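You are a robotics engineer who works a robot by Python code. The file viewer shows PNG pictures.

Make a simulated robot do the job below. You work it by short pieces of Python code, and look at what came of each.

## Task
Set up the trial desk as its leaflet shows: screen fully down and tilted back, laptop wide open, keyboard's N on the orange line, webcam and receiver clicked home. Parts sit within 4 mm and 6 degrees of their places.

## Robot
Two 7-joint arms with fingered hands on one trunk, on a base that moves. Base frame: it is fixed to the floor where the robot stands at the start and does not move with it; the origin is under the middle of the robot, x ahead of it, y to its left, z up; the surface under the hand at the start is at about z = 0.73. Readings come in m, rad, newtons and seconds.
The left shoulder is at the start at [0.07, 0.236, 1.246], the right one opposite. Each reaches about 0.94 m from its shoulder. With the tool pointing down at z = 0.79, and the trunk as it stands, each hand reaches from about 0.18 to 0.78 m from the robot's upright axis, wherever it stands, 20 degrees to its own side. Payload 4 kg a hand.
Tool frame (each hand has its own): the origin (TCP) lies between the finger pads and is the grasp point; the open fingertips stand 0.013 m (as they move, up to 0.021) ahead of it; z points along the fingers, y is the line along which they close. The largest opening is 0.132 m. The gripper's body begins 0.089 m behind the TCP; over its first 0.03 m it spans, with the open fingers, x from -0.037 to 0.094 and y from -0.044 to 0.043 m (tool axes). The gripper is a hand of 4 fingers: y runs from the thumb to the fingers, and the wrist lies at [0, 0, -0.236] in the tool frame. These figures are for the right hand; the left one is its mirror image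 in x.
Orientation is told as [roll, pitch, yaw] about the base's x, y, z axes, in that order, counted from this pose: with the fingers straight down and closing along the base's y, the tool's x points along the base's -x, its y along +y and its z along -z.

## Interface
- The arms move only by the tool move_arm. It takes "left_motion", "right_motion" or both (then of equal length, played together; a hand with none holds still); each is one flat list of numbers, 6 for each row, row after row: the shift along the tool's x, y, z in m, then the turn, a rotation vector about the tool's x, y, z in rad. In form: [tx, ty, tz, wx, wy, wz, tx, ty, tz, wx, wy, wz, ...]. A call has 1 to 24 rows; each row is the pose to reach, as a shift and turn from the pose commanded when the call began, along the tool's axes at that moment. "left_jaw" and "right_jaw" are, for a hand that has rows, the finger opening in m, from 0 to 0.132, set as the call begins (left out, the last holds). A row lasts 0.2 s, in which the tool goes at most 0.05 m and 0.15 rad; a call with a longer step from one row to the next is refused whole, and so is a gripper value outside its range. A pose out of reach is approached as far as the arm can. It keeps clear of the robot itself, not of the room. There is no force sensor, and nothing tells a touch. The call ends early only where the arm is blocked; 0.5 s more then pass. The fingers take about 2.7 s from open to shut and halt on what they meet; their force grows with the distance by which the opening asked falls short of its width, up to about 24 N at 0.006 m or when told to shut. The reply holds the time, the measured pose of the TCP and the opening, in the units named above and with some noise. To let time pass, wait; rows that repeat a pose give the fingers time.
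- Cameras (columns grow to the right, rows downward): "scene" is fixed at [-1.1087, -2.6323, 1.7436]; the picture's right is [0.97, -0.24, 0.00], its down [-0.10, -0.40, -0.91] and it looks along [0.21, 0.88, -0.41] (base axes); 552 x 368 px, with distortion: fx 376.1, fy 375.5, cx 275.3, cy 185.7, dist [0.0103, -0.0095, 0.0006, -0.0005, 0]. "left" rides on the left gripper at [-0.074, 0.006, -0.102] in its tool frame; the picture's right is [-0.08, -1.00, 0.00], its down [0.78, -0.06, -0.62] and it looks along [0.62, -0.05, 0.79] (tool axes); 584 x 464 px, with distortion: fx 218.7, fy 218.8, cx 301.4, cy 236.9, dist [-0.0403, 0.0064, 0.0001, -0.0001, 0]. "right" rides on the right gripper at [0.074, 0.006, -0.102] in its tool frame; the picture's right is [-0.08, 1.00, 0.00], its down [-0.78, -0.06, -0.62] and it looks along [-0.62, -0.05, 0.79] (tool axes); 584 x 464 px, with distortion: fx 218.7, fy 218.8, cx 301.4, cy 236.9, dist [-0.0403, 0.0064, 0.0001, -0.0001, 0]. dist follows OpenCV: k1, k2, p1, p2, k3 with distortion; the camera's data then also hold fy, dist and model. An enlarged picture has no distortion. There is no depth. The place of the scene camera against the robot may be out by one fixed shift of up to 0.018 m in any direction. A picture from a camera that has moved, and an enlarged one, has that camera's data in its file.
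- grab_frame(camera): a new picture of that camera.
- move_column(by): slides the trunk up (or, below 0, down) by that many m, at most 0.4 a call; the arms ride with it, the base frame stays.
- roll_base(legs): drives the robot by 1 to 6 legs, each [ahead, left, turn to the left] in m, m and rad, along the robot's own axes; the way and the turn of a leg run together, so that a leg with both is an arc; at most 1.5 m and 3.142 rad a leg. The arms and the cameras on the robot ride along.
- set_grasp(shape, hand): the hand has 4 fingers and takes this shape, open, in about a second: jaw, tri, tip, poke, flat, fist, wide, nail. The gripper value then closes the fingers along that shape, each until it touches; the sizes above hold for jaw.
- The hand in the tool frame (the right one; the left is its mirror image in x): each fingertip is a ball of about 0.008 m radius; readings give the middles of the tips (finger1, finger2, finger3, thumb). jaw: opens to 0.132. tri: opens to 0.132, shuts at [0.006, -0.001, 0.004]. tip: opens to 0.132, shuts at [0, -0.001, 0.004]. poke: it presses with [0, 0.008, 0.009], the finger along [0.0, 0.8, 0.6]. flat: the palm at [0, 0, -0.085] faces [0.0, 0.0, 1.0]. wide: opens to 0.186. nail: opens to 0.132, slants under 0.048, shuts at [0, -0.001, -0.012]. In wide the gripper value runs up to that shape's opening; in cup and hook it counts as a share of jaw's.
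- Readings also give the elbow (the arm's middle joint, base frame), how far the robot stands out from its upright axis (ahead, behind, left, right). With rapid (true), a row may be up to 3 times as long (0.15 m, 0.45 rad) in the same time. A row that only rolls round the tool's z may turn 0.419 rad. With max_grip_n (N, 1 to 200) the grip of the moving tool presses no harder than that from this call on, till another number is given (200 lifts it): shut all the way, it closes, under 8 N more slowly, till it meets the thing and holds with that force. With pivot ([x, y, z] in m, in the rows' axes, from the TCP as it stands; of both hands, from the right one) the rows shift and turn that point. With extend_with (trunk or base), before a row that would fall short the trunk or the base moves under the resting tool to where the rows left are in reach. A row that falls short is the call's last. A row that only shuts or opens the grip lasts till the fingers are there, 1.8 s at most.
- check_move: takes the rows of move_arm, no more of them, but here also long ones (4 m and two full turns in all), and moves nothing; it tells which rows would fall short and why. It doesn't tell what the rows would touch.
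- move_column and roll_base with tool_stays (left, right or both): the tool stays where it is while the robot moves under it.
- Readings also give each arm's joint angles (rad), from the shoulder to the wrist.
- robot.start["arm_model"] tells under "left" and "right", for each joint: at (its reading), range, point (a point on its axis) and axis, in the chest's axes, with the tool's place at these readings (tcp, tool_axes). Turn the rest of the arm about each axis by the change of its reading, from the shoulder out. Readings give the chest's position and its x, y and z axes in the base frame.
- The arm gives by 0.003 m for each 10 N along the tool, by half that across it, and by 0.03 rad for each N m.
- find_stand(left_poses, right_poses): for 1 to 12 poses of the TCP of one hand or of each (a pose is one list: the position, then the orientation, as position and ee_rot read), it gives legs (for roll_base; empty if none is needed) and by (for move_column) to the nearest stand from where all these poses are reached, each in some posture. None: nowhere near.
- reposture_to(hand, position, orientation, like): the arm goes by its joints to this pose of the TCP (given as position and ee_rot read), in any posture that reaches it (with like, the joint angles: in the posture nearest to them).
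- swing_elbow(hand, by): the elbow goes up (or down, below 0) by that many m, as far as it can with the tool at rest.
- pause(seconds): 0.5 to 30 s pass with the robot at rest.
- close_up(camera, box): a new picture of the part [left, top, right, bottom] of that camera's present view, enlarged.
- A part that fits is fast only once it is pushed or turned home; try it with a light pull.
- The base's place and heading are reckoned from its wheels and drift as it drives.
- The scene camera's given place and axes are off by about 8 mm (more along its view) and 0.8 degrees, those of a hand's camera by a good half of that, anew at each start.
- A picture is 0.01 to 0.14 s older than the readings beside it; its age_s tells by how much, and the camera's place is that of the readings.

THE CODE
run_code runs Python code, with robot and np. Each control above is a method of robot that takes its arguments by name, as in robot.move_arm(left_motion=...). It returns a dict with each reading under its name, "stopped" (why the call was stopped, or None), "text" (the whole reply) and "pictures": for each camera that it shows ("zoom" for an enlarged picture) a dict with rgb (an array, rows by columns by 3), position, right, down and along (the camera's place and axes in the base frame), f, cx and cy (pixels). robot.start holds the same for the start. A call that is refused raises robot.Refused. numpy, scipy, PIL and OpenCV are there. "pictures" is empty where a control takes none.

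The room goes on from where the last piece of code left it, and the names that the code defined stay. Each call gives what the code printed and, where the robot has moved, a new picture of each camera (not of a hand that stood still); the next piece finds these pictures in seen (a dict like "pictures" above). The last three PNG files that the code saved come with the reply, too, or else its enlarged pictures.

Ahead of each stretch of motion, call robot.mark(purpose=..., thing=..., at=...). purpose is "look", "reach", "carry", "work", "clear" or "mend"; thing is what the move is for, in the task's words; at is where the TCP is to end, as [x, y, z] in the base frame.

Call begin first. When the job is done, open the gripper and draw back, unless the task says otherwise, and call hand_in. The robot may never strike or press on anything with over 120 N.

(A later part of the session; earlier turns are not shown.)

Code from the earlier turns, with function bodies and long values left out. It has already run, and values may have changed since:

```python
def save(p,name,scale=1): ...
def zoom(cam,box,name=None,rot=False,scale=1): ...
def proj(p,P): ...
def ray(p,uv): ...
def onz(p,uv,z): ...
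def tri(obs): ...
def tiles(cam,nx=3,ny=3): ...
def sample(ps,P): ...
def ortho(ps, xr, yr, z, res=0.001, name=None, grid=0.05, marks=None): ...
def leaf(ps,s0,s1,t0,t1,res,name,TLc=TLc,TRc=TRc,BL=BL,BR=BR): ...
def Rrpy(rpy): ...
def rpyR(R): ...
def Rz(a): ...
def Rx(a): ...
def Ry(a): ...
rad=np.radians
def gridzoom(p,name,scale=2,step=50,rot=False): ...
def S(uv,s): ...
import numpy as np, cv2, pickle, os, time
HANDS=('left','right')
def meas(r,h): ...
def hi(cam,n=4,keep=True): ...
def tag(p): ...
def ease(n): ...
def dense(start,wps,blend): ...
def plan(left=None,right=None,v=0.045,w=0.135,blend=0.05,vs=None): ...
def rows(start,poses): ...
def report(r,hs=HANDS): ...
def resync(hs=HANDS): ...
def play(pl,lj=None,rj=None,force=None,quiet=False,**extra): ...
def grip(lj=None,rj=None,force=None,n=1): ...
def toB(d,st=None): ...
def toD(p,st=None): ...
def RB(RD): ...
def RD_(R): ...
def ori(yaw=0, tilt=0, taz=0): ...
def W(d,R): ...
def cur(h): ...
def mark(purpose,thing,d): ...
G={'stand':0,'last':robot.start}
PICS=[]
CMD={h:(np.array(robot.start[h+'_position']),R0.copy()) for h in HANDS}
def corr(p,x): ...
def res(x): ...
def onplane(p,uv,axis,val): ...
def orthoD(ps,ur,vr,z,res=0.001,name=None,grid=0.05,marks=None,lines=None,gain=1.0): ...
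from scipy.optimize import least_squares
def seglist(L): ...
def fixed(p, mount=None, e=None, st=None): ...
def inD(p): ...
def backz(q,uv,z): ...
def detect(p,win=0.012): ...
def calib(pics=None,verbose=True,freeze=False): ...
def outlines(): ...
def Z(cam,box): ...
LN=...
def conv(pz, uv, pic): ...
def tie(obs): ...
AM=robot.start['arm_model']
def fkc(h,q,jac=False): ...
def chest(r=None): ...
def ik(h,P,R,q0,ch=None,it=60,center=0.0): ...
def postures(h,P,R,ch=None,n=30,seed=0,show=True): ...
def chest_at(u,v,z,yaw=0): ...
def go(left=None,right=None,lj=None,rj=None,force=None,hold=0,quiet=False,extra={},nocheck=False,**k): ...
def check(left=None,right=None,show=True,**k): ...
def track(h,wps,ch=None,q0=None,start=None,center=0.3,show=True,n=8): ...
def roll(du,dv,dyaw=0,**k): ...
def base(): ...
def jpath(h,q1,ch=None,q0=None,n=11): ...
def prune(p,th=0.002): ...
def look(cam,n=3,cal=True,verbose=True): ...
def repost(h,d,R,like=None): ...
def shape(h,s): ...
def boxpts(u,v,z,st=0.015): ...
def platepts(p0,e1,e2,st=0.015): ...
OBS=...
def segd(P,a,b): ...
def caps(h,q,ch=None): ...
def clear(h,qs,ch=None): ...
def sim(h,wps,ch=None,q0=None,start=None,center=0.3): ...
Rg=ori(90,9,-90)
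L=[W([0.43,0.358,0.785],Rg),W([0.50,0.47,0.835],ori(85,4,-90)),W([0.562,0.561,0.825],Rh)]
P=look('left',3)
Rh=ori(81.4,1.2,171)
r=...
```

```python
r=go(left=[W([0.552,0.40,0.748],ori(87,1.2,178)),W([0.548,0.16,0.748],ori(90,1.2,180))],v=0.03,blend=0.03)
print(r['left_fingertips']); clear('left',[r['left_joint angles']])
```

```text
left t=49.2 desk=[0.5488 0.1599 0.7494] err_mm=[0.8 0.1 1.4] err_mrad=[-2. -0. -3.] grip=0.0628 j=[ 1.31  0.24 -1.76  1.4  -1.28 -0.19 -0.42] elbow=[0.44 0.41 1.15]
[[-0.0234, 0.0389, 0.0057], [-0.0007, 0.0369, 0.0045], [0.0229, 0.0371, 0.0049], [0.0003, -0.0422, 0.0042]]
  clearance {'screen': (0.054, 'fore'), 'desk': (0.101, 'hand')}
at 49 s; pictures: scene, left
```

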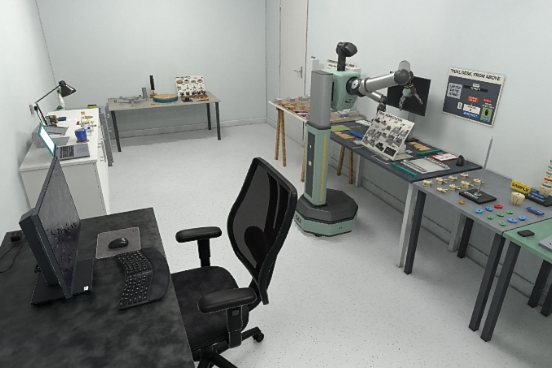

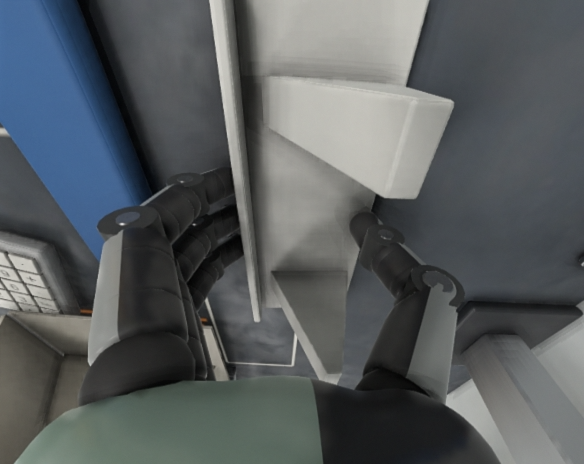

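```python
p,R=cur('left')
mark('clear','holder',[0.548,0.16,0.83])
go(left=[W(p-[0,0,0.002],R)],lj=0.095,hold=4,quiet=True)
mark('reach','mouse pad',[0.421,0.553,0.743])
Rp=ori(89,1.9,179)
L=[W([0.548,0.16,0.825],R),W([0.46,0.42,0.835],ori(90,1.5,180)),W([0.421,0.553,0.775],Rp)]
r=go(left=[L[0]],quiet=True)
r=go(left=L[1:],lj=0.132)
P=look('left',3)
orthoD(P,(0.2,0.7),(0.0,0.70),LN['z']+0.004,0.0006,'a.png',0.05,lines=outlines());
print(r['left_fingertips'])
```

```text
left t=56.3 desk=[0.4213 0.5522 0.7743] err_mm=[ 0.5 -0.7 -0.7] err_mrad=[-2. -2.  5.] grip=0.1309 j=[ 1.55  1.32 -2.1   1.91 -1.07 -0.16 -1.04] elbow=[0.22 0.68 1.23]
pic 11 left n 30 ['kb', 'numv0', 'numv1', 'standu0', 'standu1', 'standv0', 'standv1'] e [ 0.4  1.5  0.8  0.6 -0.2 -0.1] stand [173.7  -0.4   2.5] z 0.7303
[[-0.0238, 0.0738, 0.0053], [-0.0002, 0.0735, 0.0055], [0.0231, 0.074, 0.0045], [0.0003, -0.0745, 0.0029]]
at 56 s; pictures: scene, left, a.png
```

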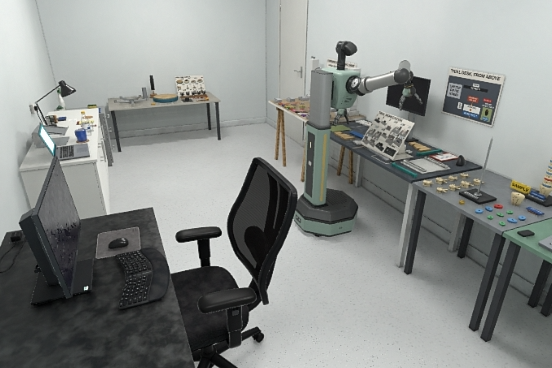

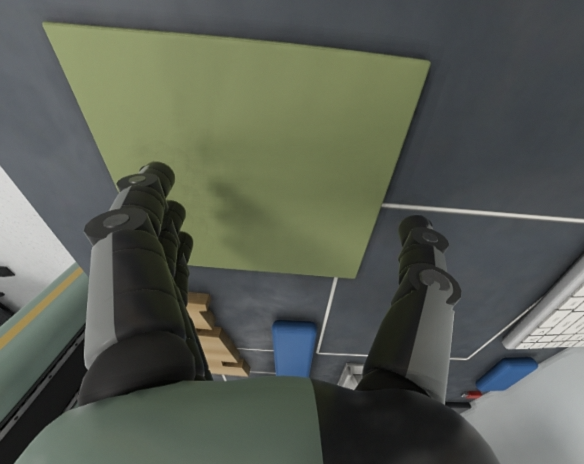

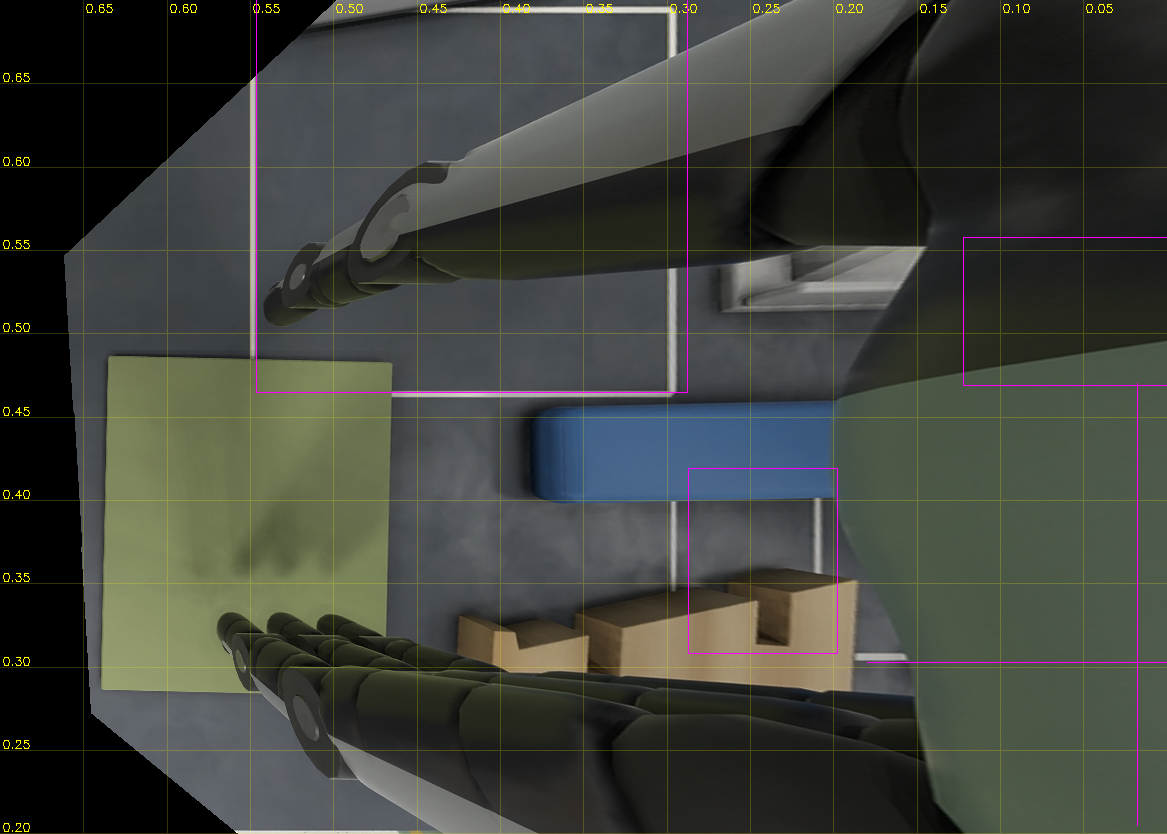

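```python
mark('carry','mouse pad',[0.295,0.556,0.743])
r=go(left=[W([0.422,0.552,0.743],Rp)],v=0.02); print(r['left_fingertips'])
r=go(left=[W([0.296,0.555,0.743],Rp)],v=0.025); print(r['left_fingertips'])
```

```text
left t=57.2 desk=[0.422  0.5504 0.7447] err_mm=[ 0.3 -1.5  1.7] err_mrad=[-4.  5.  4.] grip=0.1309 j=[ 1.48  1.27 -2.12  1.84 -0.99 -0.17 -1.06] elbow=[0.24 0.68 1.22]
[[-0.0232, 0.0745, 0.0051], [0.0003, 0.0745, 0.0047], [0.0229, 0.0752, 0.0054], [0.0003, -0.0745, 0.0029]]
left t=59.3 desk=[0.297  0.5545 0.7452] err_mm=[ 1.1 -0.3  2.2] err_mrad=[-2.  2.  5.] grip=0.1320 j=[ 1.39  1.58 -2.14  2.13 -0.93 -0.36 -1.15] elbow=[0.13 0.7  1.23]
[[-0.023, 0.0733, 0.005], [-0.0006, 0.0741, 0.006], [0.0225, 0.0742, 0.0068], [0.0, -0.0759, 0.0044]]
at 59 s; pictures: scene, left
```

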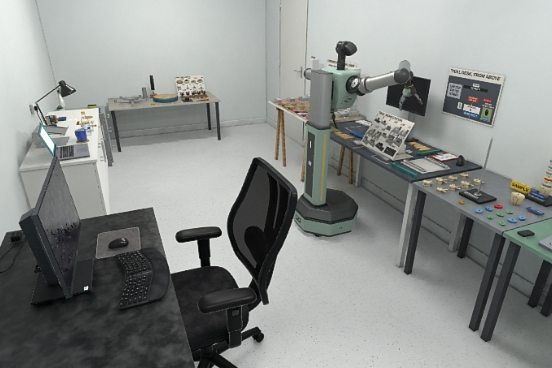

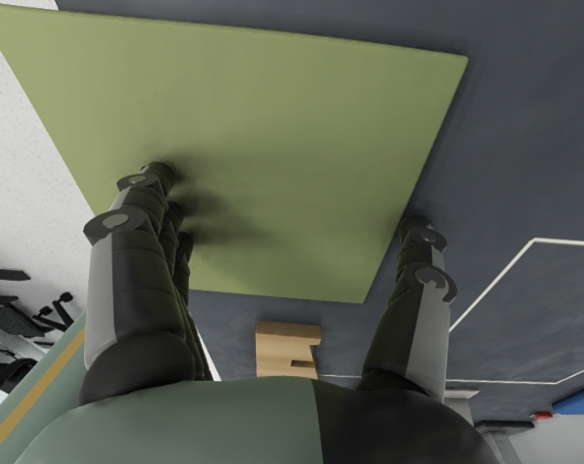

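```python
def crop(p,X,size,name=None,scale=2,lines=None,ret=False):
    q=inD(p); c_=proj(q,np.array(X,float)); d=np.linalg.norm(np.array(X)-q['position']); h=int(size/2*q['f']/max(0.05,(np.array(X)-q['position'])@q['along']))
    s=scale/ (2*h) if scale>20 else scale
    M=np.array([[s,0,(h-c_[0])*s],[0,s,(h-c_[1])*s]]); n=int(2*h*s)
    o=dict(q); o['rgb']=cv2.warpAffine(q['rgb'],M,(n,n),flags=cv2.INTER_CUBIC); o['f']=q['f']*s; o['cx']=q['cx']*s+M[0,2]; o['cy']=q['cy']*s+M[1,2]
    if name: draw(o,lines,name)
    return o
def draw(q,lines,name=None,scale=1,col=(255,0,255)):
    q=inD(q); im=np.ascontiguousarray(q['rgb'].copy())
    if scale!=1: im=cv2.resize(im,None,fx=scale,fy=scale,interpolation=cv2.INTER_CUBIC if scale>1 else cv2.INTER_AREA)
    for l in (lines or []):
        uv=(proj(q,np.array(l,float).reshape(-1,3))+0.5)*scale-0.5
        if np.isnan(uv).any(): continue
        if len(uv)==1: cv2.drawMarker(im,tuple(int(round(x)) for x in uv[0]),col,cv2.MARKER_CROSS,12,1)
        else: cv2.polylines(im,[np.round(uv*16).astype(np.int32)],False,col,1,cv2.LINE_AA,4)
    if name: save(im,name)
    return im
def rect(c,yaw,du,dv,z):
    return [np.array([c[0],c[1],z])+Rz(rad(yaw))@np.array([a*du/2,b*dv/2,0]) for a,b in ((1,1),(1,-1),(-1,-1),(-1,1),(1,1))]
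# height of the key tops by matching two views
def sweep(pa,pb,ur,vr,zs):
    out=[]
    for z in zs:
        A=cv2.cvtColor(orthoD(pa,ur,vr,z,0.0004),cv2.COLOR_RGB2GRAY).astype(np.float32); B=cv2.cvtColor(orthoD(pb,ur,vr,z,0.0004),cv2.COLOR_RGB2GRAY).astype(np.float32)
        A-=cv2.GaussianBlur(A,(0,0),6); B-=cv2.GaussianBlur(B,(0,0),6); out.append((A*B).sum()/np.sqrt((A*A).sum()*(B*B).sum()))
    k=int(np.argmax(out)); return zs[k],out[k]
zk=sweep(PICS[8],PICS[10],(0.70,0.77),(0.52,0.62),np.arange(0.735,0.765,0.0005)); print(zk)
orthoD(PICS[8],(0.64,0.84),(0.33,0.71),0.744,0.0003,'a.png',0.02,lines=[rect((0.736,0.519),9.5,0.10,0.316,0)])
Rk=ori(99.5)
check(left=[W([0.30,0.555,0.79],Rp),W([0.65,0.525,0.81],Rk),W([0.736,0.519,0.79],Rk),W([0.736,0.519,0.743],Rk)]);
```

```text
(np.float64(0.7479999999999986), np.float32(0.9191821))
check(14 rows): ['left hand would fall short: row 13, 14 (row 13: joint 3 at its end (1 is at the shoulder); short by 0.021 m and 0.0 rad; another posture of the arm reaches the last pose; with extend_with the robot looks for a place from which the rows are in reach)']
at 59 s; pictures: scene, a.png
```

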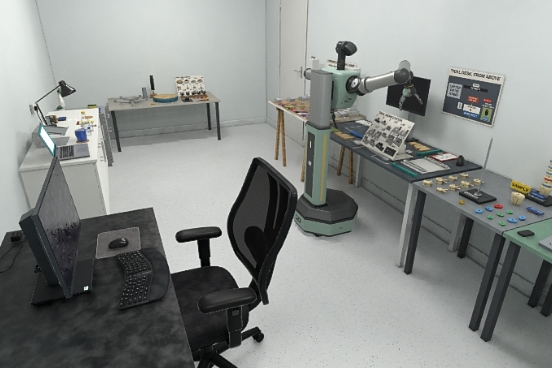

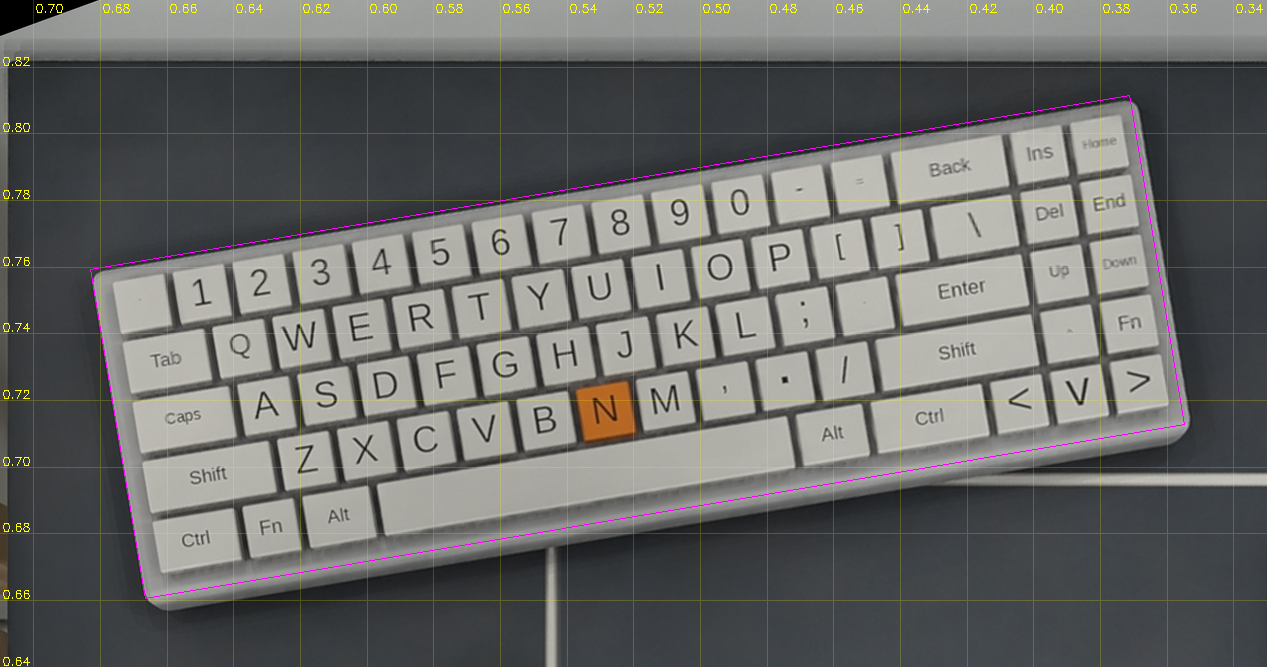

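```python
mark('reach','keyboard',[0.735,0.5185,0.743])
Rk=ori(99.4)
r=go(left=[W([0.298,0.555,0.775],Rp),W([0.50,0.535,0.80],ori(95))],lj=0.122)
r=robot.swing_elbow(hand='left',by=-0.10); report(r,['left'])
L=[W([0.735,0.5185,0.785],Rk)]
check(left=L+[W([0.735,0.5185,0.743],Rk)])
r=go(left=L)
P=look('left',3)
orthoD(P,(0.64,0.84),(0.33,0.71),0.744,0.0004,'a.png',0.02,lines=[rect((0.7352,0.5185),9.4,0.10,0.316,0)]);
```

```text
left t=61.4 desk=[0.4985 0.5327 0.8002] err_mm=[-1.1 -2.6  0.2] err_mrad=[-2.  4. -2.] grip=0.1217 j=[ 1.52  1.17 -1.94  1.75 -1.16 -0.1  -0.92] elbow=[0.27 0.66 1.23]
left t=63.1 desk=[0.4985 0.5342 0.7994] err_mm=[-1.4 -1.1 -0.6] err_mrad=[-3.  1. -2.] grip=0.1217 j=[ 0.86  1.15 -1.06  1.7  -1.45 -0.29 -1.03] elbow=[0.25 0.66 1.15]
check(8 rows): ['left hand would fall short: row 7, 8 (row 7: joint 3 at its end (1 is at the shoulder); short by 0.011 m and 0.0 rad; another posture of the arm reaches the last pose; with extend_with the robot looks for a place from which the rows are in reach)']
left t=65.8 desk=[0.7369 0.5165 0.7849] err_mm=[ 2.2 -1.6 -0.1] err_mrad=[ 0. -1. -5.] grip=0.1217 j=[ 1.42  0.26 -2.53  0.34 -0.9   0.83 -0.96] elbow=[0.44 0.43 1.17]
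pic 12 left n 19 ['orange', 'standu0', 'standu1', 'standv0', 'standv1'] e [ 0.5  0.4  0.3  0.3 -0.7  0.3] stand [174.3  -0.3   2.5] z 0.7305
at 66 s; pictures: scene, left, a.png
```

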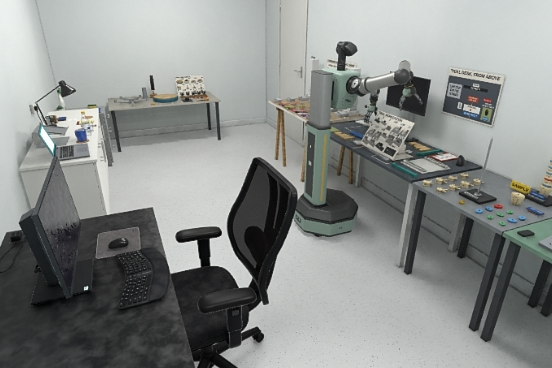

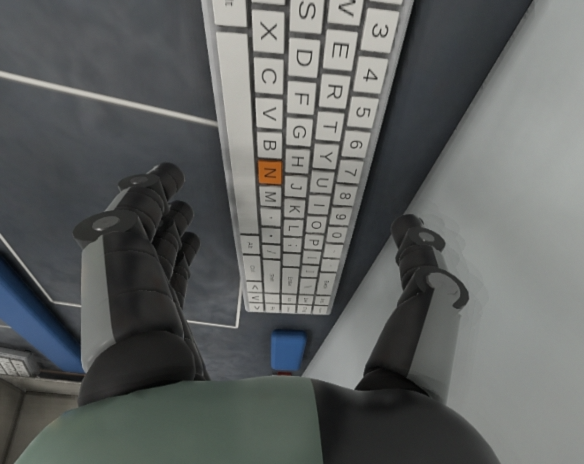

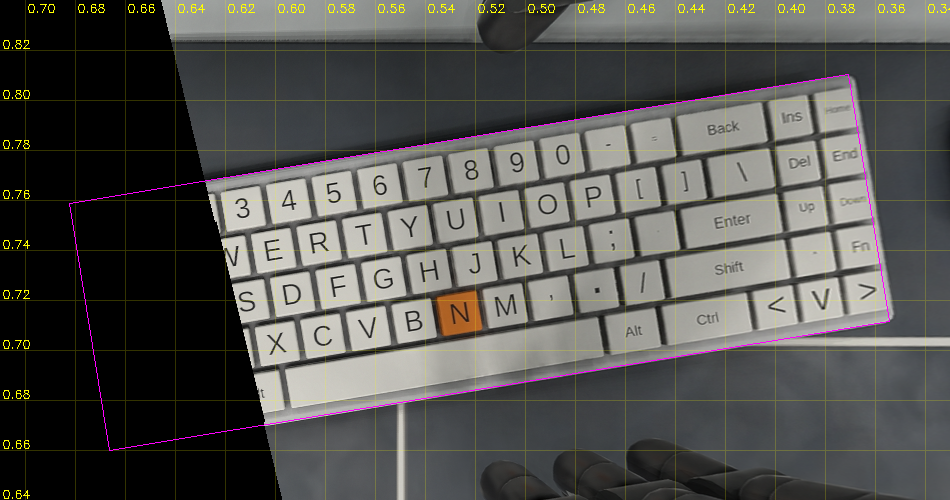

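```python
def tipsD(h,r=None):
    r=r or G['last']; p,R=meas(r,h); return np.array([toD(p+R@np.array(t)) for t in r[h+'_fingertips']])
def column(by,**k):
    c0=G['last']['chest position'][2]; r=robot.move_column(by=float(by),**k)
    for h in HANDS:
        if k.get('tool_stays') not in (h,'both'): CMD[h]=(CMD[h][0]+np.array([0,0,by]),CMD[h][1])
    report(r); print('chest z',r['chest position'][2]); return r
print(tipsD('right'), G['last']['chest position'])
assert tipsD('right')[:,2].min()-0.042>1.025
r=column(-0.0415)
r=grip(lj=0.0,force=22); print(r['left_fingertips'])
Rk2=ori(180)
L=[W([0.733,0.5185,0.765],Rk),W([0.64,0.55,0.775],ori(112)),W([0.56,0.62,0.775],ori(160)),W([0.535,0.652,0.765],Rk2),W([0.535,0.652,0.7435],Rk2)]
check(left=L);
```

```text
[[ 0.4424 -0.2043  1.0723]
 [ 0.453  -0.1845  1.0768]
 [ 0.4639 -0.1645  1.0814]
 [ 0.5751 -0.2618  1.117 ]] [0.0263, 0.124, 1.2476]
left t=66.9 desk=[0.7363 0.5158 0.7426] err_mm=[ 1.4 -2.  -0.9] err_mrad=[ 0. -1. -5.] grip=0.1217 j=[ 1.42  0.27 -2.55  0.36 -0.87  0.83 -0.93] elbow=[0.45 0.43 1.13]
right t=66.9 desk=[ 0.5124 -0.2225  1.0596] err_mm=[-1.4  2.5  0.1] err_mrad=[-1. -1. -1.] grip=0.1320 j=[ 2.64  1.23 -2.27  2.26 -1.37  0.2  -0.06] elbow=[ 0.2  -0.44  1.32]
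chest z 1.2097
left t=69.3 desk=[0.7354 0.5159 0.7429] err_mm=[ 0.5 -2.1 -0.6] err_mrad=[ 2.  2. -5.] grip=0.0956 j=[ 1.43  0.27 -2.54  0.37 -0.88  0.82 -0.94] elbow=[0.44 0.43 1.13]
[[-0.0231, 0.0551, 0.0062], [0.0004, 0.0547, 0.0062], [0.023, 0.0552, 0.0056], [-0.0002, -0.0594, 0.0043]]
check(14 rows): ['every row is in reach']
at 69 s; pictures: scene, right, left
```

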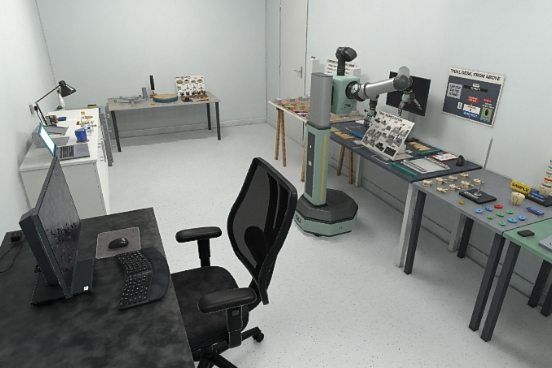

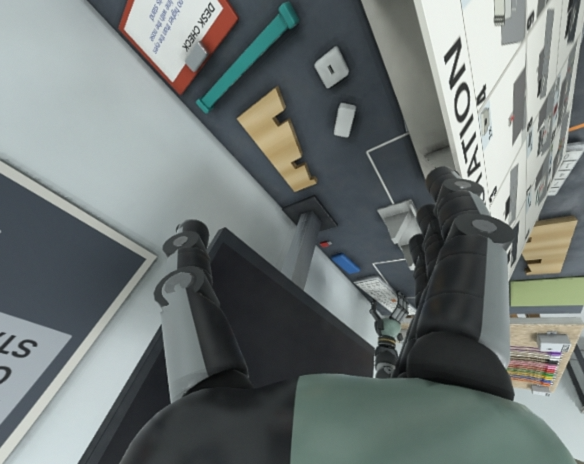

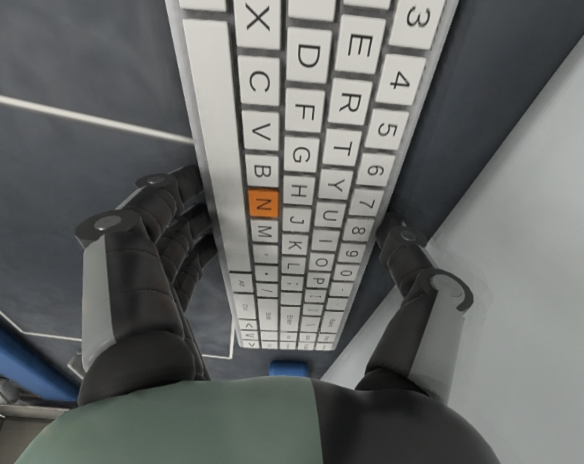

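```python
mark('carry','keyboard',[0.535,0.652,0.7435])
r=go(left=L[:4],v=0.04,w=0.12)
print(r['left_fingertips'])
P=look('left',3)
orthoD(P,(0.3,0.84),(0.3,0.85),0.744+0.021,0.0006,'a.png',0.05);
```

```text
left t=73.4 desk=[0.535  0.6491 0.7649] err_mm=[ 0.5 -2.9 -0.1] err_mrad=[-6.  2. -4.] grip=0.0955 j=[ 1.46  1.18 -1.85  1.36 -1.19  0.04  0.19] elbow=[0.27 0.66 1.18]
[[-0.0231, 0.0551, 0.0062], [0.0004, 0.0547, 0.0062], [0.023, 0.0552, 0.0056], [-0.0002, -0.0594, 0.0043]]
pic 13 left n 11 ['standu0', 'standu1', 'standv1'] e [-0.4  0.4  0.5 -0.3 -0.   0. ] stand [174.1  -0.3   2.6] z 0.7305
at 73 s; pictures: scene, left, a.png
```

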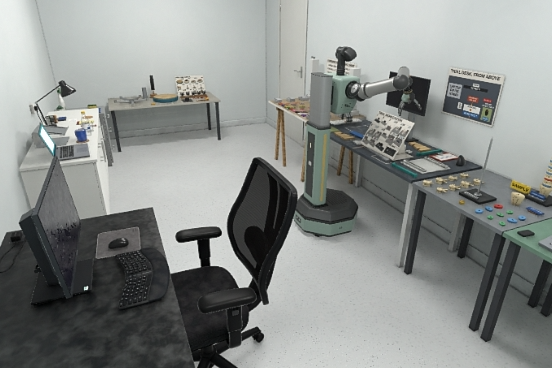

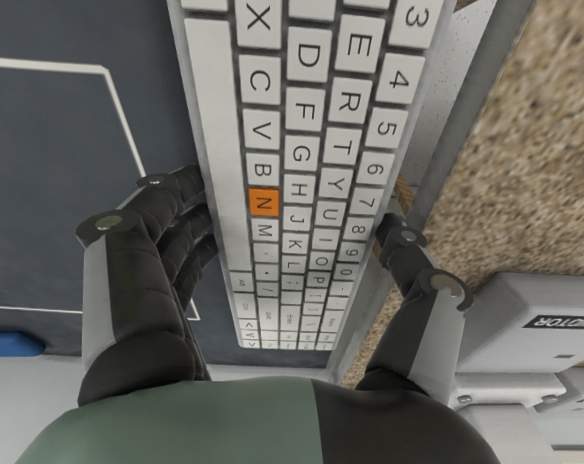

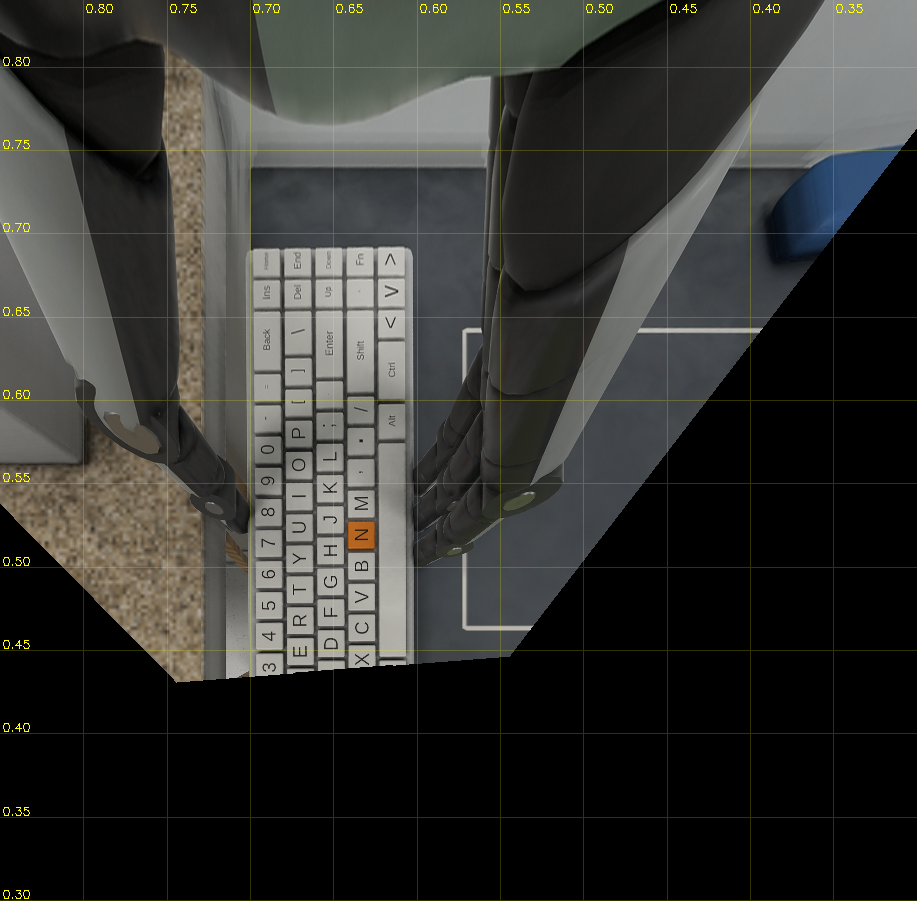

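```python
r=go(left=[W([0.535,0.648,0.7435],Rk2)],v=0.02)
mark('clear','keyboard',[0.54,0.62,0.84])
grip(lj=0.114)
r=go(left=[W([0.535,0.648,0.79],Rk2),W([0.55,0.55,0.85],ori(130,8,0))])
shape('left','tip')
print(G['last']['left_joint angles'])
orthoD(PICS[8],(0.72,0.85),(0.08,0.34),0.741,0.0002,'a.png',0.01)
orthoD(PICS[7],(0.72,0.85),(0.08,0.34),0.741,0.0002,'b.png',0.01);
```

```text
left t=74.2 desk=[0.5354 0.645  0.7442] err_mm=[ 0.9 -2.8  0.7] err_mrad=[-1.  1. -3.] grip=0.0955 j=[ 1.42  1.16 -1.86  1.34 -1.14  0.04  0.2 ] elbow=[0.27 0.66 1.18]
left t=75.8 desk=[0.5347 0.6449 0.7447] err_mm=[ 0.3 -3.1  1.2] err_mrad=[-3.  0. -3.] grip=0.1147 j=[ 1.41  1.16 -1.86  1.34 -1.14  0.04  0.2 ] elbow=[0.27 0.66 1.18]
left t=78.6 desk=[0.5493 0.5497 0.8483] err_mm=[-0.7 -0.4 -1.7] err_mrad=[ 1. -1.  5.] grip=0.1148 j=[ 1.69  1.23 -1.87  1.79 -1.25 -0.08 -0.32] elbow=[0.25 0.67 1.21]
tip 0.1319 [[-0.0225, 0.0996, -0.0097], [0.0005, 0.0743, 0.0051], [0.0239, 0.0971, -0.0063], [-0.0002, -0.0744, 0.0044]]
[1.691, 1.232, -1.873, 1.794, -1.255, -0.077, -0.325]
at 80 s; pictures: scene, left, a.png, b.png
```

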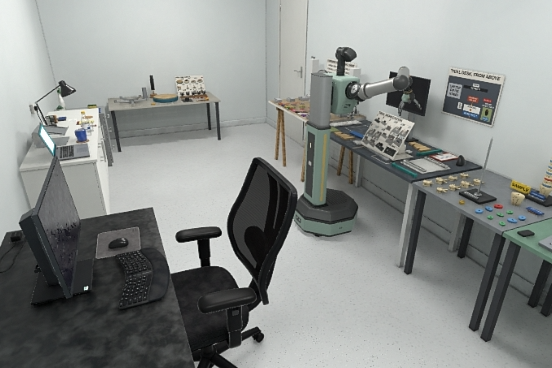

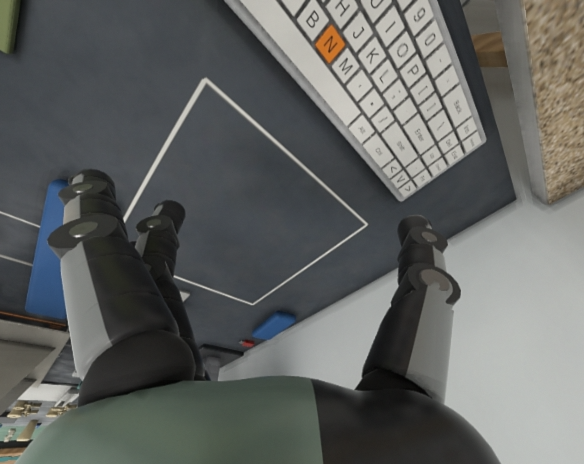

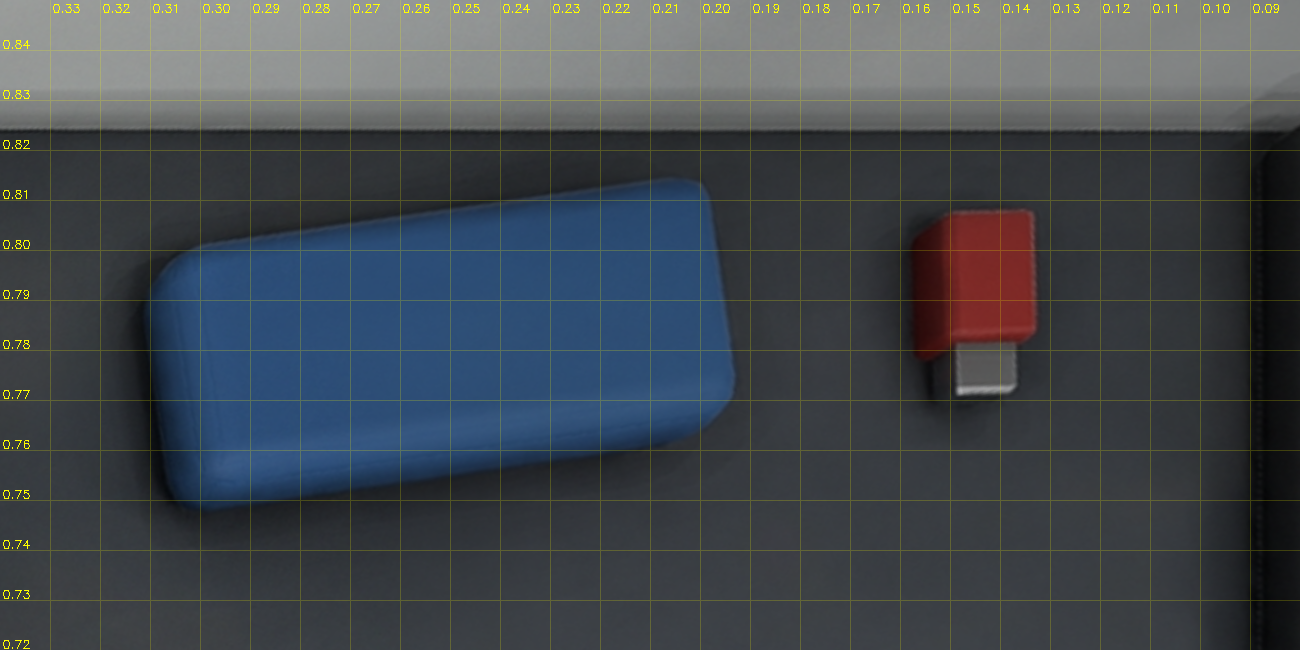

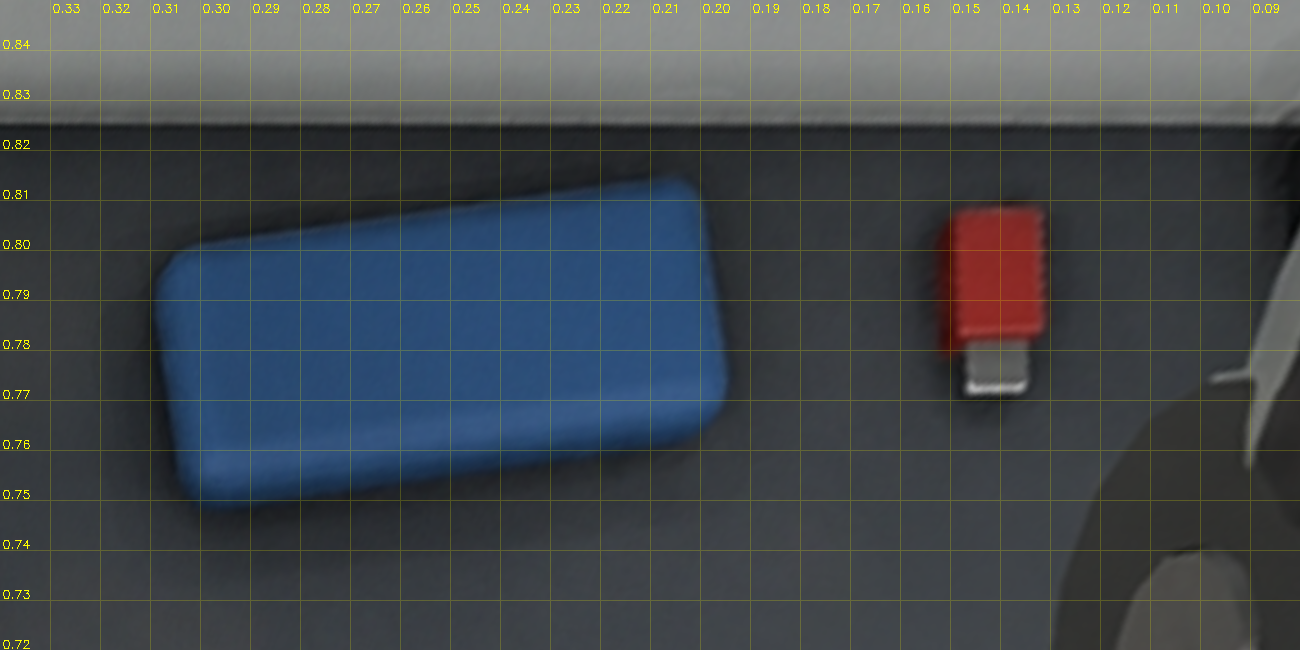

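```python
def pinchR(yaw,tilt,roll=0):
    # closing line level along yaw+90, fingers swung toward yaw; roll>0 raises the finger side
    return Rz(rad(yaw))@Rx(rad(roll))@ori(0,tilt,0)
def tcp_for(tip,R,off=(0,0,0.0047)): return np.array(tip)-R@np.array(off)
Rs=pinchR(7.6,34,1.5); ts=tcp_for([0.783,0.2515,0.7418],Rs); print(ts)
for t in G['last']['left_fingertips']: print(ts+Rs@np.array(t))
pre=ts-Rs[:,2]*0.02+np.array([-0.01,0,0.02])
L=[W([0.62,0.40,0.83],pinchR(50,20)),W([0.69,0.27,0.80],Rs),W(pre,Rs)]
sim('left',L+[W(ts,Rs)]); check(left=L+[W(ts,Rs)])
mark('reach','mouse rest',ts)
r=go(left=L[:2]); clear('left',[r['left_joint angles']])
```

```text
[0.7804 0.2511 0.7457]
[0.7804 0.351  0.7689]
[0.773  0.3251 0.7431]
[0.7444 0.3444 0.7401]
[0.7928 0.1778 0.7402]
  worst 0.0000 minmargin 0.16 [ 1.35  0.3  -1.84  1.12 -0.82 -0.54 -2.29] elbow [0.44 0.43 1.12] j5 [0.63 0.25 1.02]
  clearance {'screen': (-0.017, 'wrist'), 'wall': (0.027, 'cam'), 'desk': (0.075, 'hand')}
check(22 rows): ['every row is in reach']
left t=84.0 desk=[0.6908 0.2671 0.7998] err_mm=[ 1.2 -2.7 -0.2] err_mrad=[ 0. -5.  6.] grip=0.1321 j=[ 1.66  0.4  -2.16  1.67 -0.91 -0.56 -1.79] elbow=[0.44 0.46 1.22]
  clearance {'screen': (0.049, 'hand'), 'wall': (0.119, 'cam')}
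at 84 s; pictures: scene, left
```

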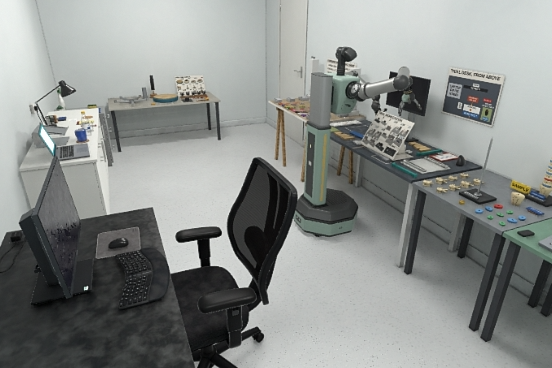

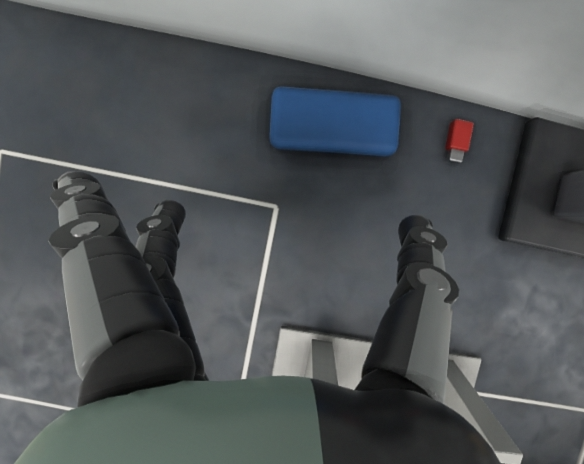

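```python
def swivel(h,P,R,q0,ch=None,steps=60,dq=0.06):
    q,e,pts,mg=ik(h,P,R,q0,ch); out=[(q,pts,mg)]; rg=np.array(AM[h]['range'])
    for sgn in (1,-1):
        qq=q.copy(); prev=None
        for k in range(steps):
            J=fkc(h,qq,True)[3]; n_=np.linalg.svd(J)[2][-1]
            if prev is None: n_=n_*sgn
            elif n_@prev<0: n_=-n_
            prev=n_; q2=qq+dq*n_
            if (q2<rg[:,0]).any() or (q2>rg[:,1]).any(): break
            qq,e,pts,mg=ik(h,P,R,q2,ch)
            if e>1e-3: break
            out.append((qq,pts,mg)) if sgn==1 else out.insert(0,(qq,pts,mg))
    return out
def clr(h,q,ch=None,keys=None):
    b={}
    for nm,a,b_,r_ in caps(h,q,ch):
        for k,P in OBS.items(): b[k]=min(b.get(k,9),segd(P,a,b_)-r_)
    return b
for nm,tip,yaw in (('rest',[0.783,0.2515,0.7418],7.6),('recv',[0.7975,0.139,0.7385],0)):
  for tilt in (34,40,45,50):
    R=pinchR(yaw,tilt,1.5); o=swivel('left',*W(tcp_for(tip,R),R),G['last']['left_joint angles'])
    print(nm,tilt,[(round(float(toD(p[3])[2]),2),round(float(q[2]),1),round(float(q[6]),1),round(float(clr('left',q)['screen']),3)) for q,p,m in o[::max(1,len(o)//7)]])
```

```text
rest 34 [(1.01, -1.0, -3.0, 0.005), (1.04, -1.2, -2.8, -0.003), (1.07, -1.4, -2.6, -0.01), (1.09, -1.6, -2.5, -0.016), (1.12, -1.8, -2.3, -0.017), (1.15, -2.0, -2.2, -0.015), (1.17, -2.2, -2.0, -0.012), (1.19, -2.4, -1.8, -0.009)]
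rest 40 [(1.02, -1.2, -3.0, 0.03), (1.04, -1.4, -2.8, 0.022), (1.07, -1.5, -2.6, 0.015), (1.1, -1.7, -2.4, 0.009), (1.13, -1.9, -2.2, 0.006), (1.15, -2.1, -2.1, 0.008), (1.18, -2.3, -1.9, 0.01), (1.2, -2.5, -1.7, 0.013)]
rest 45 [(1.02, -1.3, -3.0, 0.053), (1.04, -1.5, -2.8, 0.046), (1.07, -1.6, -2.6, 0.037), (1.1, -1.8, -2.4, 0.029), (1.13, -2.0, -2.2, 0.025), (1.16, -2.2, -2.0, 0.025), (1.18, -2.4, -1.9, 0.027)]
rest 50 [(1.03, -1.5, -3.0, 0.075), (1.05, -1.6, -2.8, 0.069), (1.07, -1.7, -2.6, 0.061), (1.09, -1.9, -2.5, 0.053), (1.11, -2.0, -2.3, 0.047), (1.14, -2.1, -2.1, 0.043), (1.16, -2.3, -2.0, 0.042), (1.17, -2.4, -1.8, 0.043)]
recv 34 [(1.04, -1.2, -3.0, -0.015), (1.06, -1.4, -2.8, -0.023), (1.08, -1.6, -2.6, -0.026), (1.11, -1.8, -2.5, -0.025), (1.13, -2.0, -2.3, -0.022), (1.15, -2.2, -2.1, -0.019), (1.16, -2.4, -2.0, -0.014), (1.18, -2.6, -1.8, -0.009)]
recv 40 [(1.03, -1.3, -3.0, 0.015), (1.05, -1.4, -2.8, 0.007), (1.07, -1.6, -2.7, 0.002), (1.09, -1.7, -2.5, -0.001), (1.11, -1.9, -2.4, -0.001), (1.13, -2.0, -2.2, 0.0), (1.14, -2.2, -2.1, 0.003), (1.16, -2.3, -2.0, 0.006), (1.17, -2.5, -1.8, 0.01)]
recv 45 [(1.03, -1.4, -3.0, 0.04), (1.05, -1.5, -2.8, 0.031), (1.07, -1.7, -2.7, 0.024), (1.09, -1.8, -2.5, 0.02), (1.11, -2.0, -2.3, 0.018), (1.13, -2.1, -2.2, 0.019), (1.15, -2.3, -2.0, 0.021), (1.16, -2.4, -1.9, 0.024), (1.18, -2.6, -1.7, 0.028)]
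recv 50 [(1.03, -1.5, -3.0, 0.064), (1.05, -1.7, -2.8, 0.055), (1.07, -1.8, -2.6, 0.047), (1.09, -1.9, -2.5, 0.042), (1.11, -2.1, -2.3, 0.039), (1.13, -2.2, -2.1, 0.038), (1.15, -2.3, -2.0, 0.039), (1.16, -2.5, -1.8, 0.042)]
at 84 s; pictures: none, as the robot has not moved
```

```python
fit=r'''
from scipy.spatial import ConvexHull
def fib(n):
    i=np.arange(n)+.5; ph=np.arccos(1-2*i/n); th=np.pi*(1+5**.5)*i
    return np.stack([np.cos(th)*np.sin(ph),np.sin(th)*np.sin(ph),np.cos(ph)],1)
CORN=np.array([[a,b,c] for a in(-1,1) for b in(-1,1) for c in(-1,1)],float)
def mask_contour(q,X,size,test,minlen=20):
    o=crop(q,X,size,scale=1 if size*inD(q)['f']/np.linalg.norm(np.array(X)-inD(q)['position'])>300 else 3)
    im=o['rgb'].astype(np.float32); s=test(cv2.GaussianBlur(im,(0,0),0.8)); m=(s>0).astype(np.uint8)
    m=cv2.morphologyEx(m,cv2.MORPH_OPEN,np.ones((3,3),np.uint8))
    cs,_=cv2.findContours(m,cv2.RETR_EXTERNAL,cv2.CHAIN_APPROX_NONE); c0=proj(o,np.array(X,float))
    c=max(cs,key=lambda c:cv2.pointPolygonTest(c,(float(c0[0]),float(c0[1])),True))[:,0].astype(float)
    return o,c[::max(1,len(c)//150)]
def sil_res(o,c,cen,Rm,half,r):
    # signed distance (m) of contour rays from a rounded box: hull of the inner box seen along the rays, minus r
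    P=cen+(CORN*(np.array(half)-r))@Rm.T; d=P-o['position']; dist=np.linalg.norm(d,axis=1); dn=d/dist[:,None]
    uv=proj(o,P); hv=ConvexHull(uv).vertices
    rays=((c[:,0]-o['cx'])/o['f'])[:,None]*o['right']+((c[:,1]-o['cy'])/o['f'])[:,None]*o['down']+o['along']; rays/=np.linalg.norm(rays,axis=1)[:,None]
    best=np.full(len(c),9.); inside=np.ones(len(c),bool)
    for i in range(len(hv)):
        A,B=d[hv[i]],d[hv[(i+1)%len(hv)]]
        Ap=A-(rays@A)[:,None]*rays; Bp=B-(rays@B)[:,None]*rays; E=Bp-Ap; t=np.clip(-(Ap*E).sum(1)/(E*E).sum(1),0,1)
        best=np.minimum(best,np.linalg.norm(Ap+t[:,None]*E,axis=1))
        a,b=uv[hv[i]],uv[hv[(i+1)%len(hv)]]; inside&=((b[0]-a[0])*(c[:,1]-a[1])-(b[1]-a[1])*(c[:,0]-a[0]))>=0
    return np.where(inside,-best,best)-r
BLUE=lambda im:(im[...,2]-im[...,0])/(im[...,2]+im[...,0]+20)-0.25
RED=lambda im:(im[...,0]-im[...,2])/(im[...,2]+im[...,0]+20)-0.2
def fitbox(views,x0,z0=None,fixsize=None,verbose=True):
    # x: u,v,yaw(deg),du,dv,h,r
    z0=LN['z'] if z0 is None else z0
    def full(x): return np.concatenate([x,fixsize]) if fixsize is not None else x
    def f(x):
        x=full(x); return np.concatenate([sil_res(o,c,np.array([x[0],x[1],z0+x[5]/2]),Rz(rad(x[2])),x[3:6]/2,x[6]) for o,c in views])*1000
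    x0=np.array(x0,float); s=least_squares(f,x0[:3] if fixsize is not None else x0,loss='soft_l1',f_scale=0.5,x_scale=([.001,.001,.5]+[.001]*4)[:3 if fixsize is not None else 7])
    s=least_squares(f,s.x,loss='cauchy',f_scale=0.3,x_scale=([.001,.001,.5]+[.001]*4)[:len(s.x)])
    if verbose: print('fit',np.round(full(s.x),4),'median mm %.2f'%np.median(np.abs(f(s.x))))
    return full(s.x)
'''
open('fit.py','w').write(fit); exec(fit)
P=look('left',3)
X=[0.783,0.2515,0.74]
V=[mask_contour(PICS[i],X,0.17,BLUE) for i in (2,7,8,P['id'],4)]
xs=fitbox(V,[0.783,0.2515,7.6,0.05,0.11,0.016,0.005])
X=[0.797,0.139,0.735]
V=[mask_contour(PICS[i],X,0.06,RED) for i in (2,7,8,P['id'],4)]
xr=fitbox(V,[0.797,0.139,0,0.026,0.018,0.008,0.0015])
orthoD(P,(0.72,0.85),(0.08,0.34),0.738,0.0002,'a.png',0.01);
```

```text
pic 14 left n 22 ['holdu1', 'standu0', 'standu1'] e [-0.2 -0.3  0.2  0.1  0.  -0.3] stand [174.1  -0.4   2.6] z 0.7305
fit [0.7816 0.2518 8.3157 0.0495 0.1097 0.018  0.0088] median mm 0.15
fit [0.7984 0.1387 2.2708 0.0236 0.0181 0.0089 0.0021] median mm 0.21
at 84 s; pictures: a.png
```

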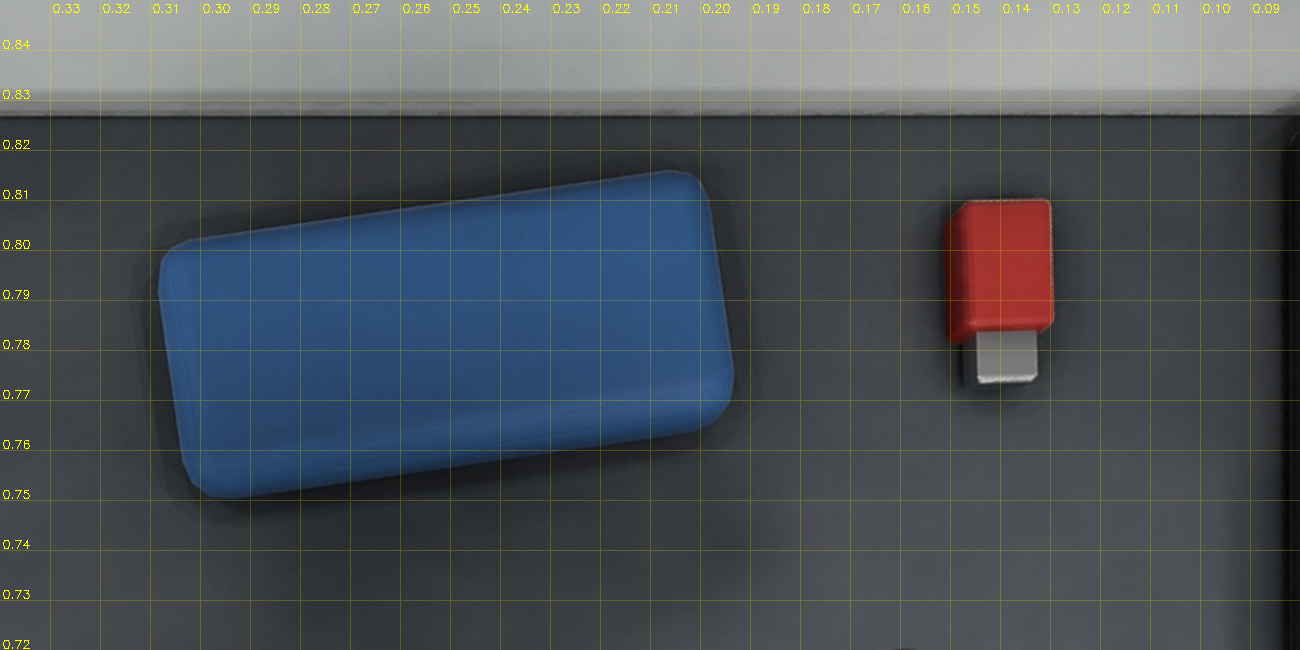

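```python
Rs=pinchR(8.3,45,2.9); ts=tcp_for([0.7816,0.2518,0.7425],Rs); print(ts)
for t in G['last']['left_fingertips']: print(ts+Rs@np.array(t))
L=[W(ts+[-0.035,0.0,0.028],Rs),W(ts+[-0.008,0,0.008],Rs)]
sim('left',L+[W(ts,Rs)])
r=go(left=L,v=0.03); clear('left',[r['left_joint angles']]); print(tipsD('left'))
```

```text
[0.7783 0.2512 0.7458]
[0.7718 0.3531 0.7753]
[0.7708 0.3252 0.7456]
[0.74   0.3474 0.7421]
[0.7923 0.1782 0.7391]
  worst 0.0000 minmargin 0.47 [ 1.33  0.33 -1.93  1.26 -0.65 -0.78 -2.28] elbow [0.44 0.44 1.12] j5 [0.6  0.25 0.98]
  clearance {'screen': (0.024, 'wrist'), 'wall': (0.052, 'cam'), 'desk': (0.06, 'hand')}
left t=86.4 desk=[0.7706 0.2505 0.7542] err_mm=[ 0.4 -0.6  0.4] err_mrad=[-1. -0.  1.] grip=0.1321 j=[ 1.5   0.25 -2.2   1.32 -0.69 -0.68 -1.97] elbow=[0.45 0.42 1.17]
  clearance {'screen': (0.03, 'wrist'), 'wall': (0.062, 'cam'), 'desk': (0.071, 'hand')}
[[0.764  0.3525 0.7835]
 [0.763  0.3246 0.7539]
 [0.7322 0.3468 0.7504]
 [0.7846 0.1776 0.7475]]
at 86 s; pictures: scene, left
```

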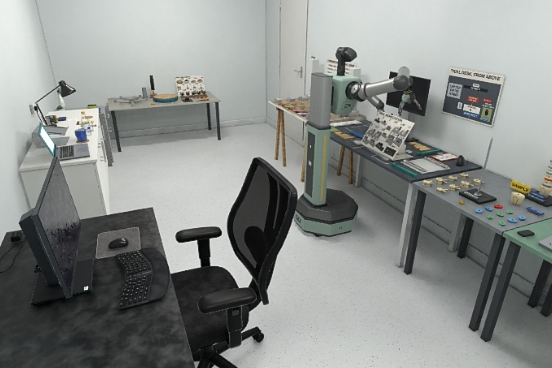

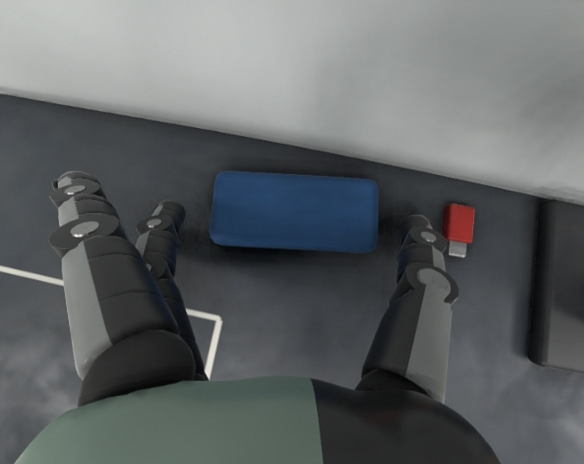

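```python
Rs=pinchR(8.3,45,1.8); ts=tcp_for([0.7816,0.2518,0.7412],Rs)
r=go(left=[W(ts,Rs)],v=0.02,lj=0.126,quiet=True)
r=grip(lj=0.0,force=7); print(tipsD('left'))
Re=pinchR(0,45,1.8); te=tcp_for([0.412,0.473,0.7412],Re)
L=[W(ts+[-0.006,0,0.009],Rs),W(ts+[-0.08,0.04,0.009],Rs),W(te+[0.12,-0.02,0.009],Re),W(te+[0,0,0.008],Re),W(te,Re)]
check(left=L); sim('left',L)
if 0.10<r['left_grip_width']<0.115:
    mark('carry','mouse rest',te)
    r=go(left=L,v=0.04,blend=0.04); print(tipsD('left'))
```

```text
left t=87.8 desk=[0.7781 0.2518 0.7468] err_mm=[-0.3  0.6  2.3] err_mrad=[ 7. -2.  4.] grip=0.1151 j=[ 1.48  0.24 -2.21  1.28 -0.65 -0.66 -1.99] elbow=[0.45 0.41 1.16]
[[0.7821 0.3382 0.7664]
 [0.7743 0.3105 0.7436]
 [0.7461 0.3409 0.737 ]
 [0.7918 0.1884 0.7413]]
check(13 rows): ['left hand would fall short: row 9, 10, 11, 12, 13 (row 9: joint 3, 7 at its end (1 is at the shoulder); short by 0.012 m and 0.017 rad; another posture of the arm reaches the last pose; with extend_with the robot looks for a place from which the rows are in reach)']
  worst 0.0648 minmargin 0.00 [ 1.56  1.41 -2.57  2.32  0.04 -0.91 -3.  ] elbow [0.18 0.69 1.18] j5 [0.28 0.5  0.99]
  clearance {'screen': (0.025, 'wrist'), 'wall': (0.053, 'cam'), 'desk': (0.059, 'hand')}
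at 88 s; pictures: scene, left
```

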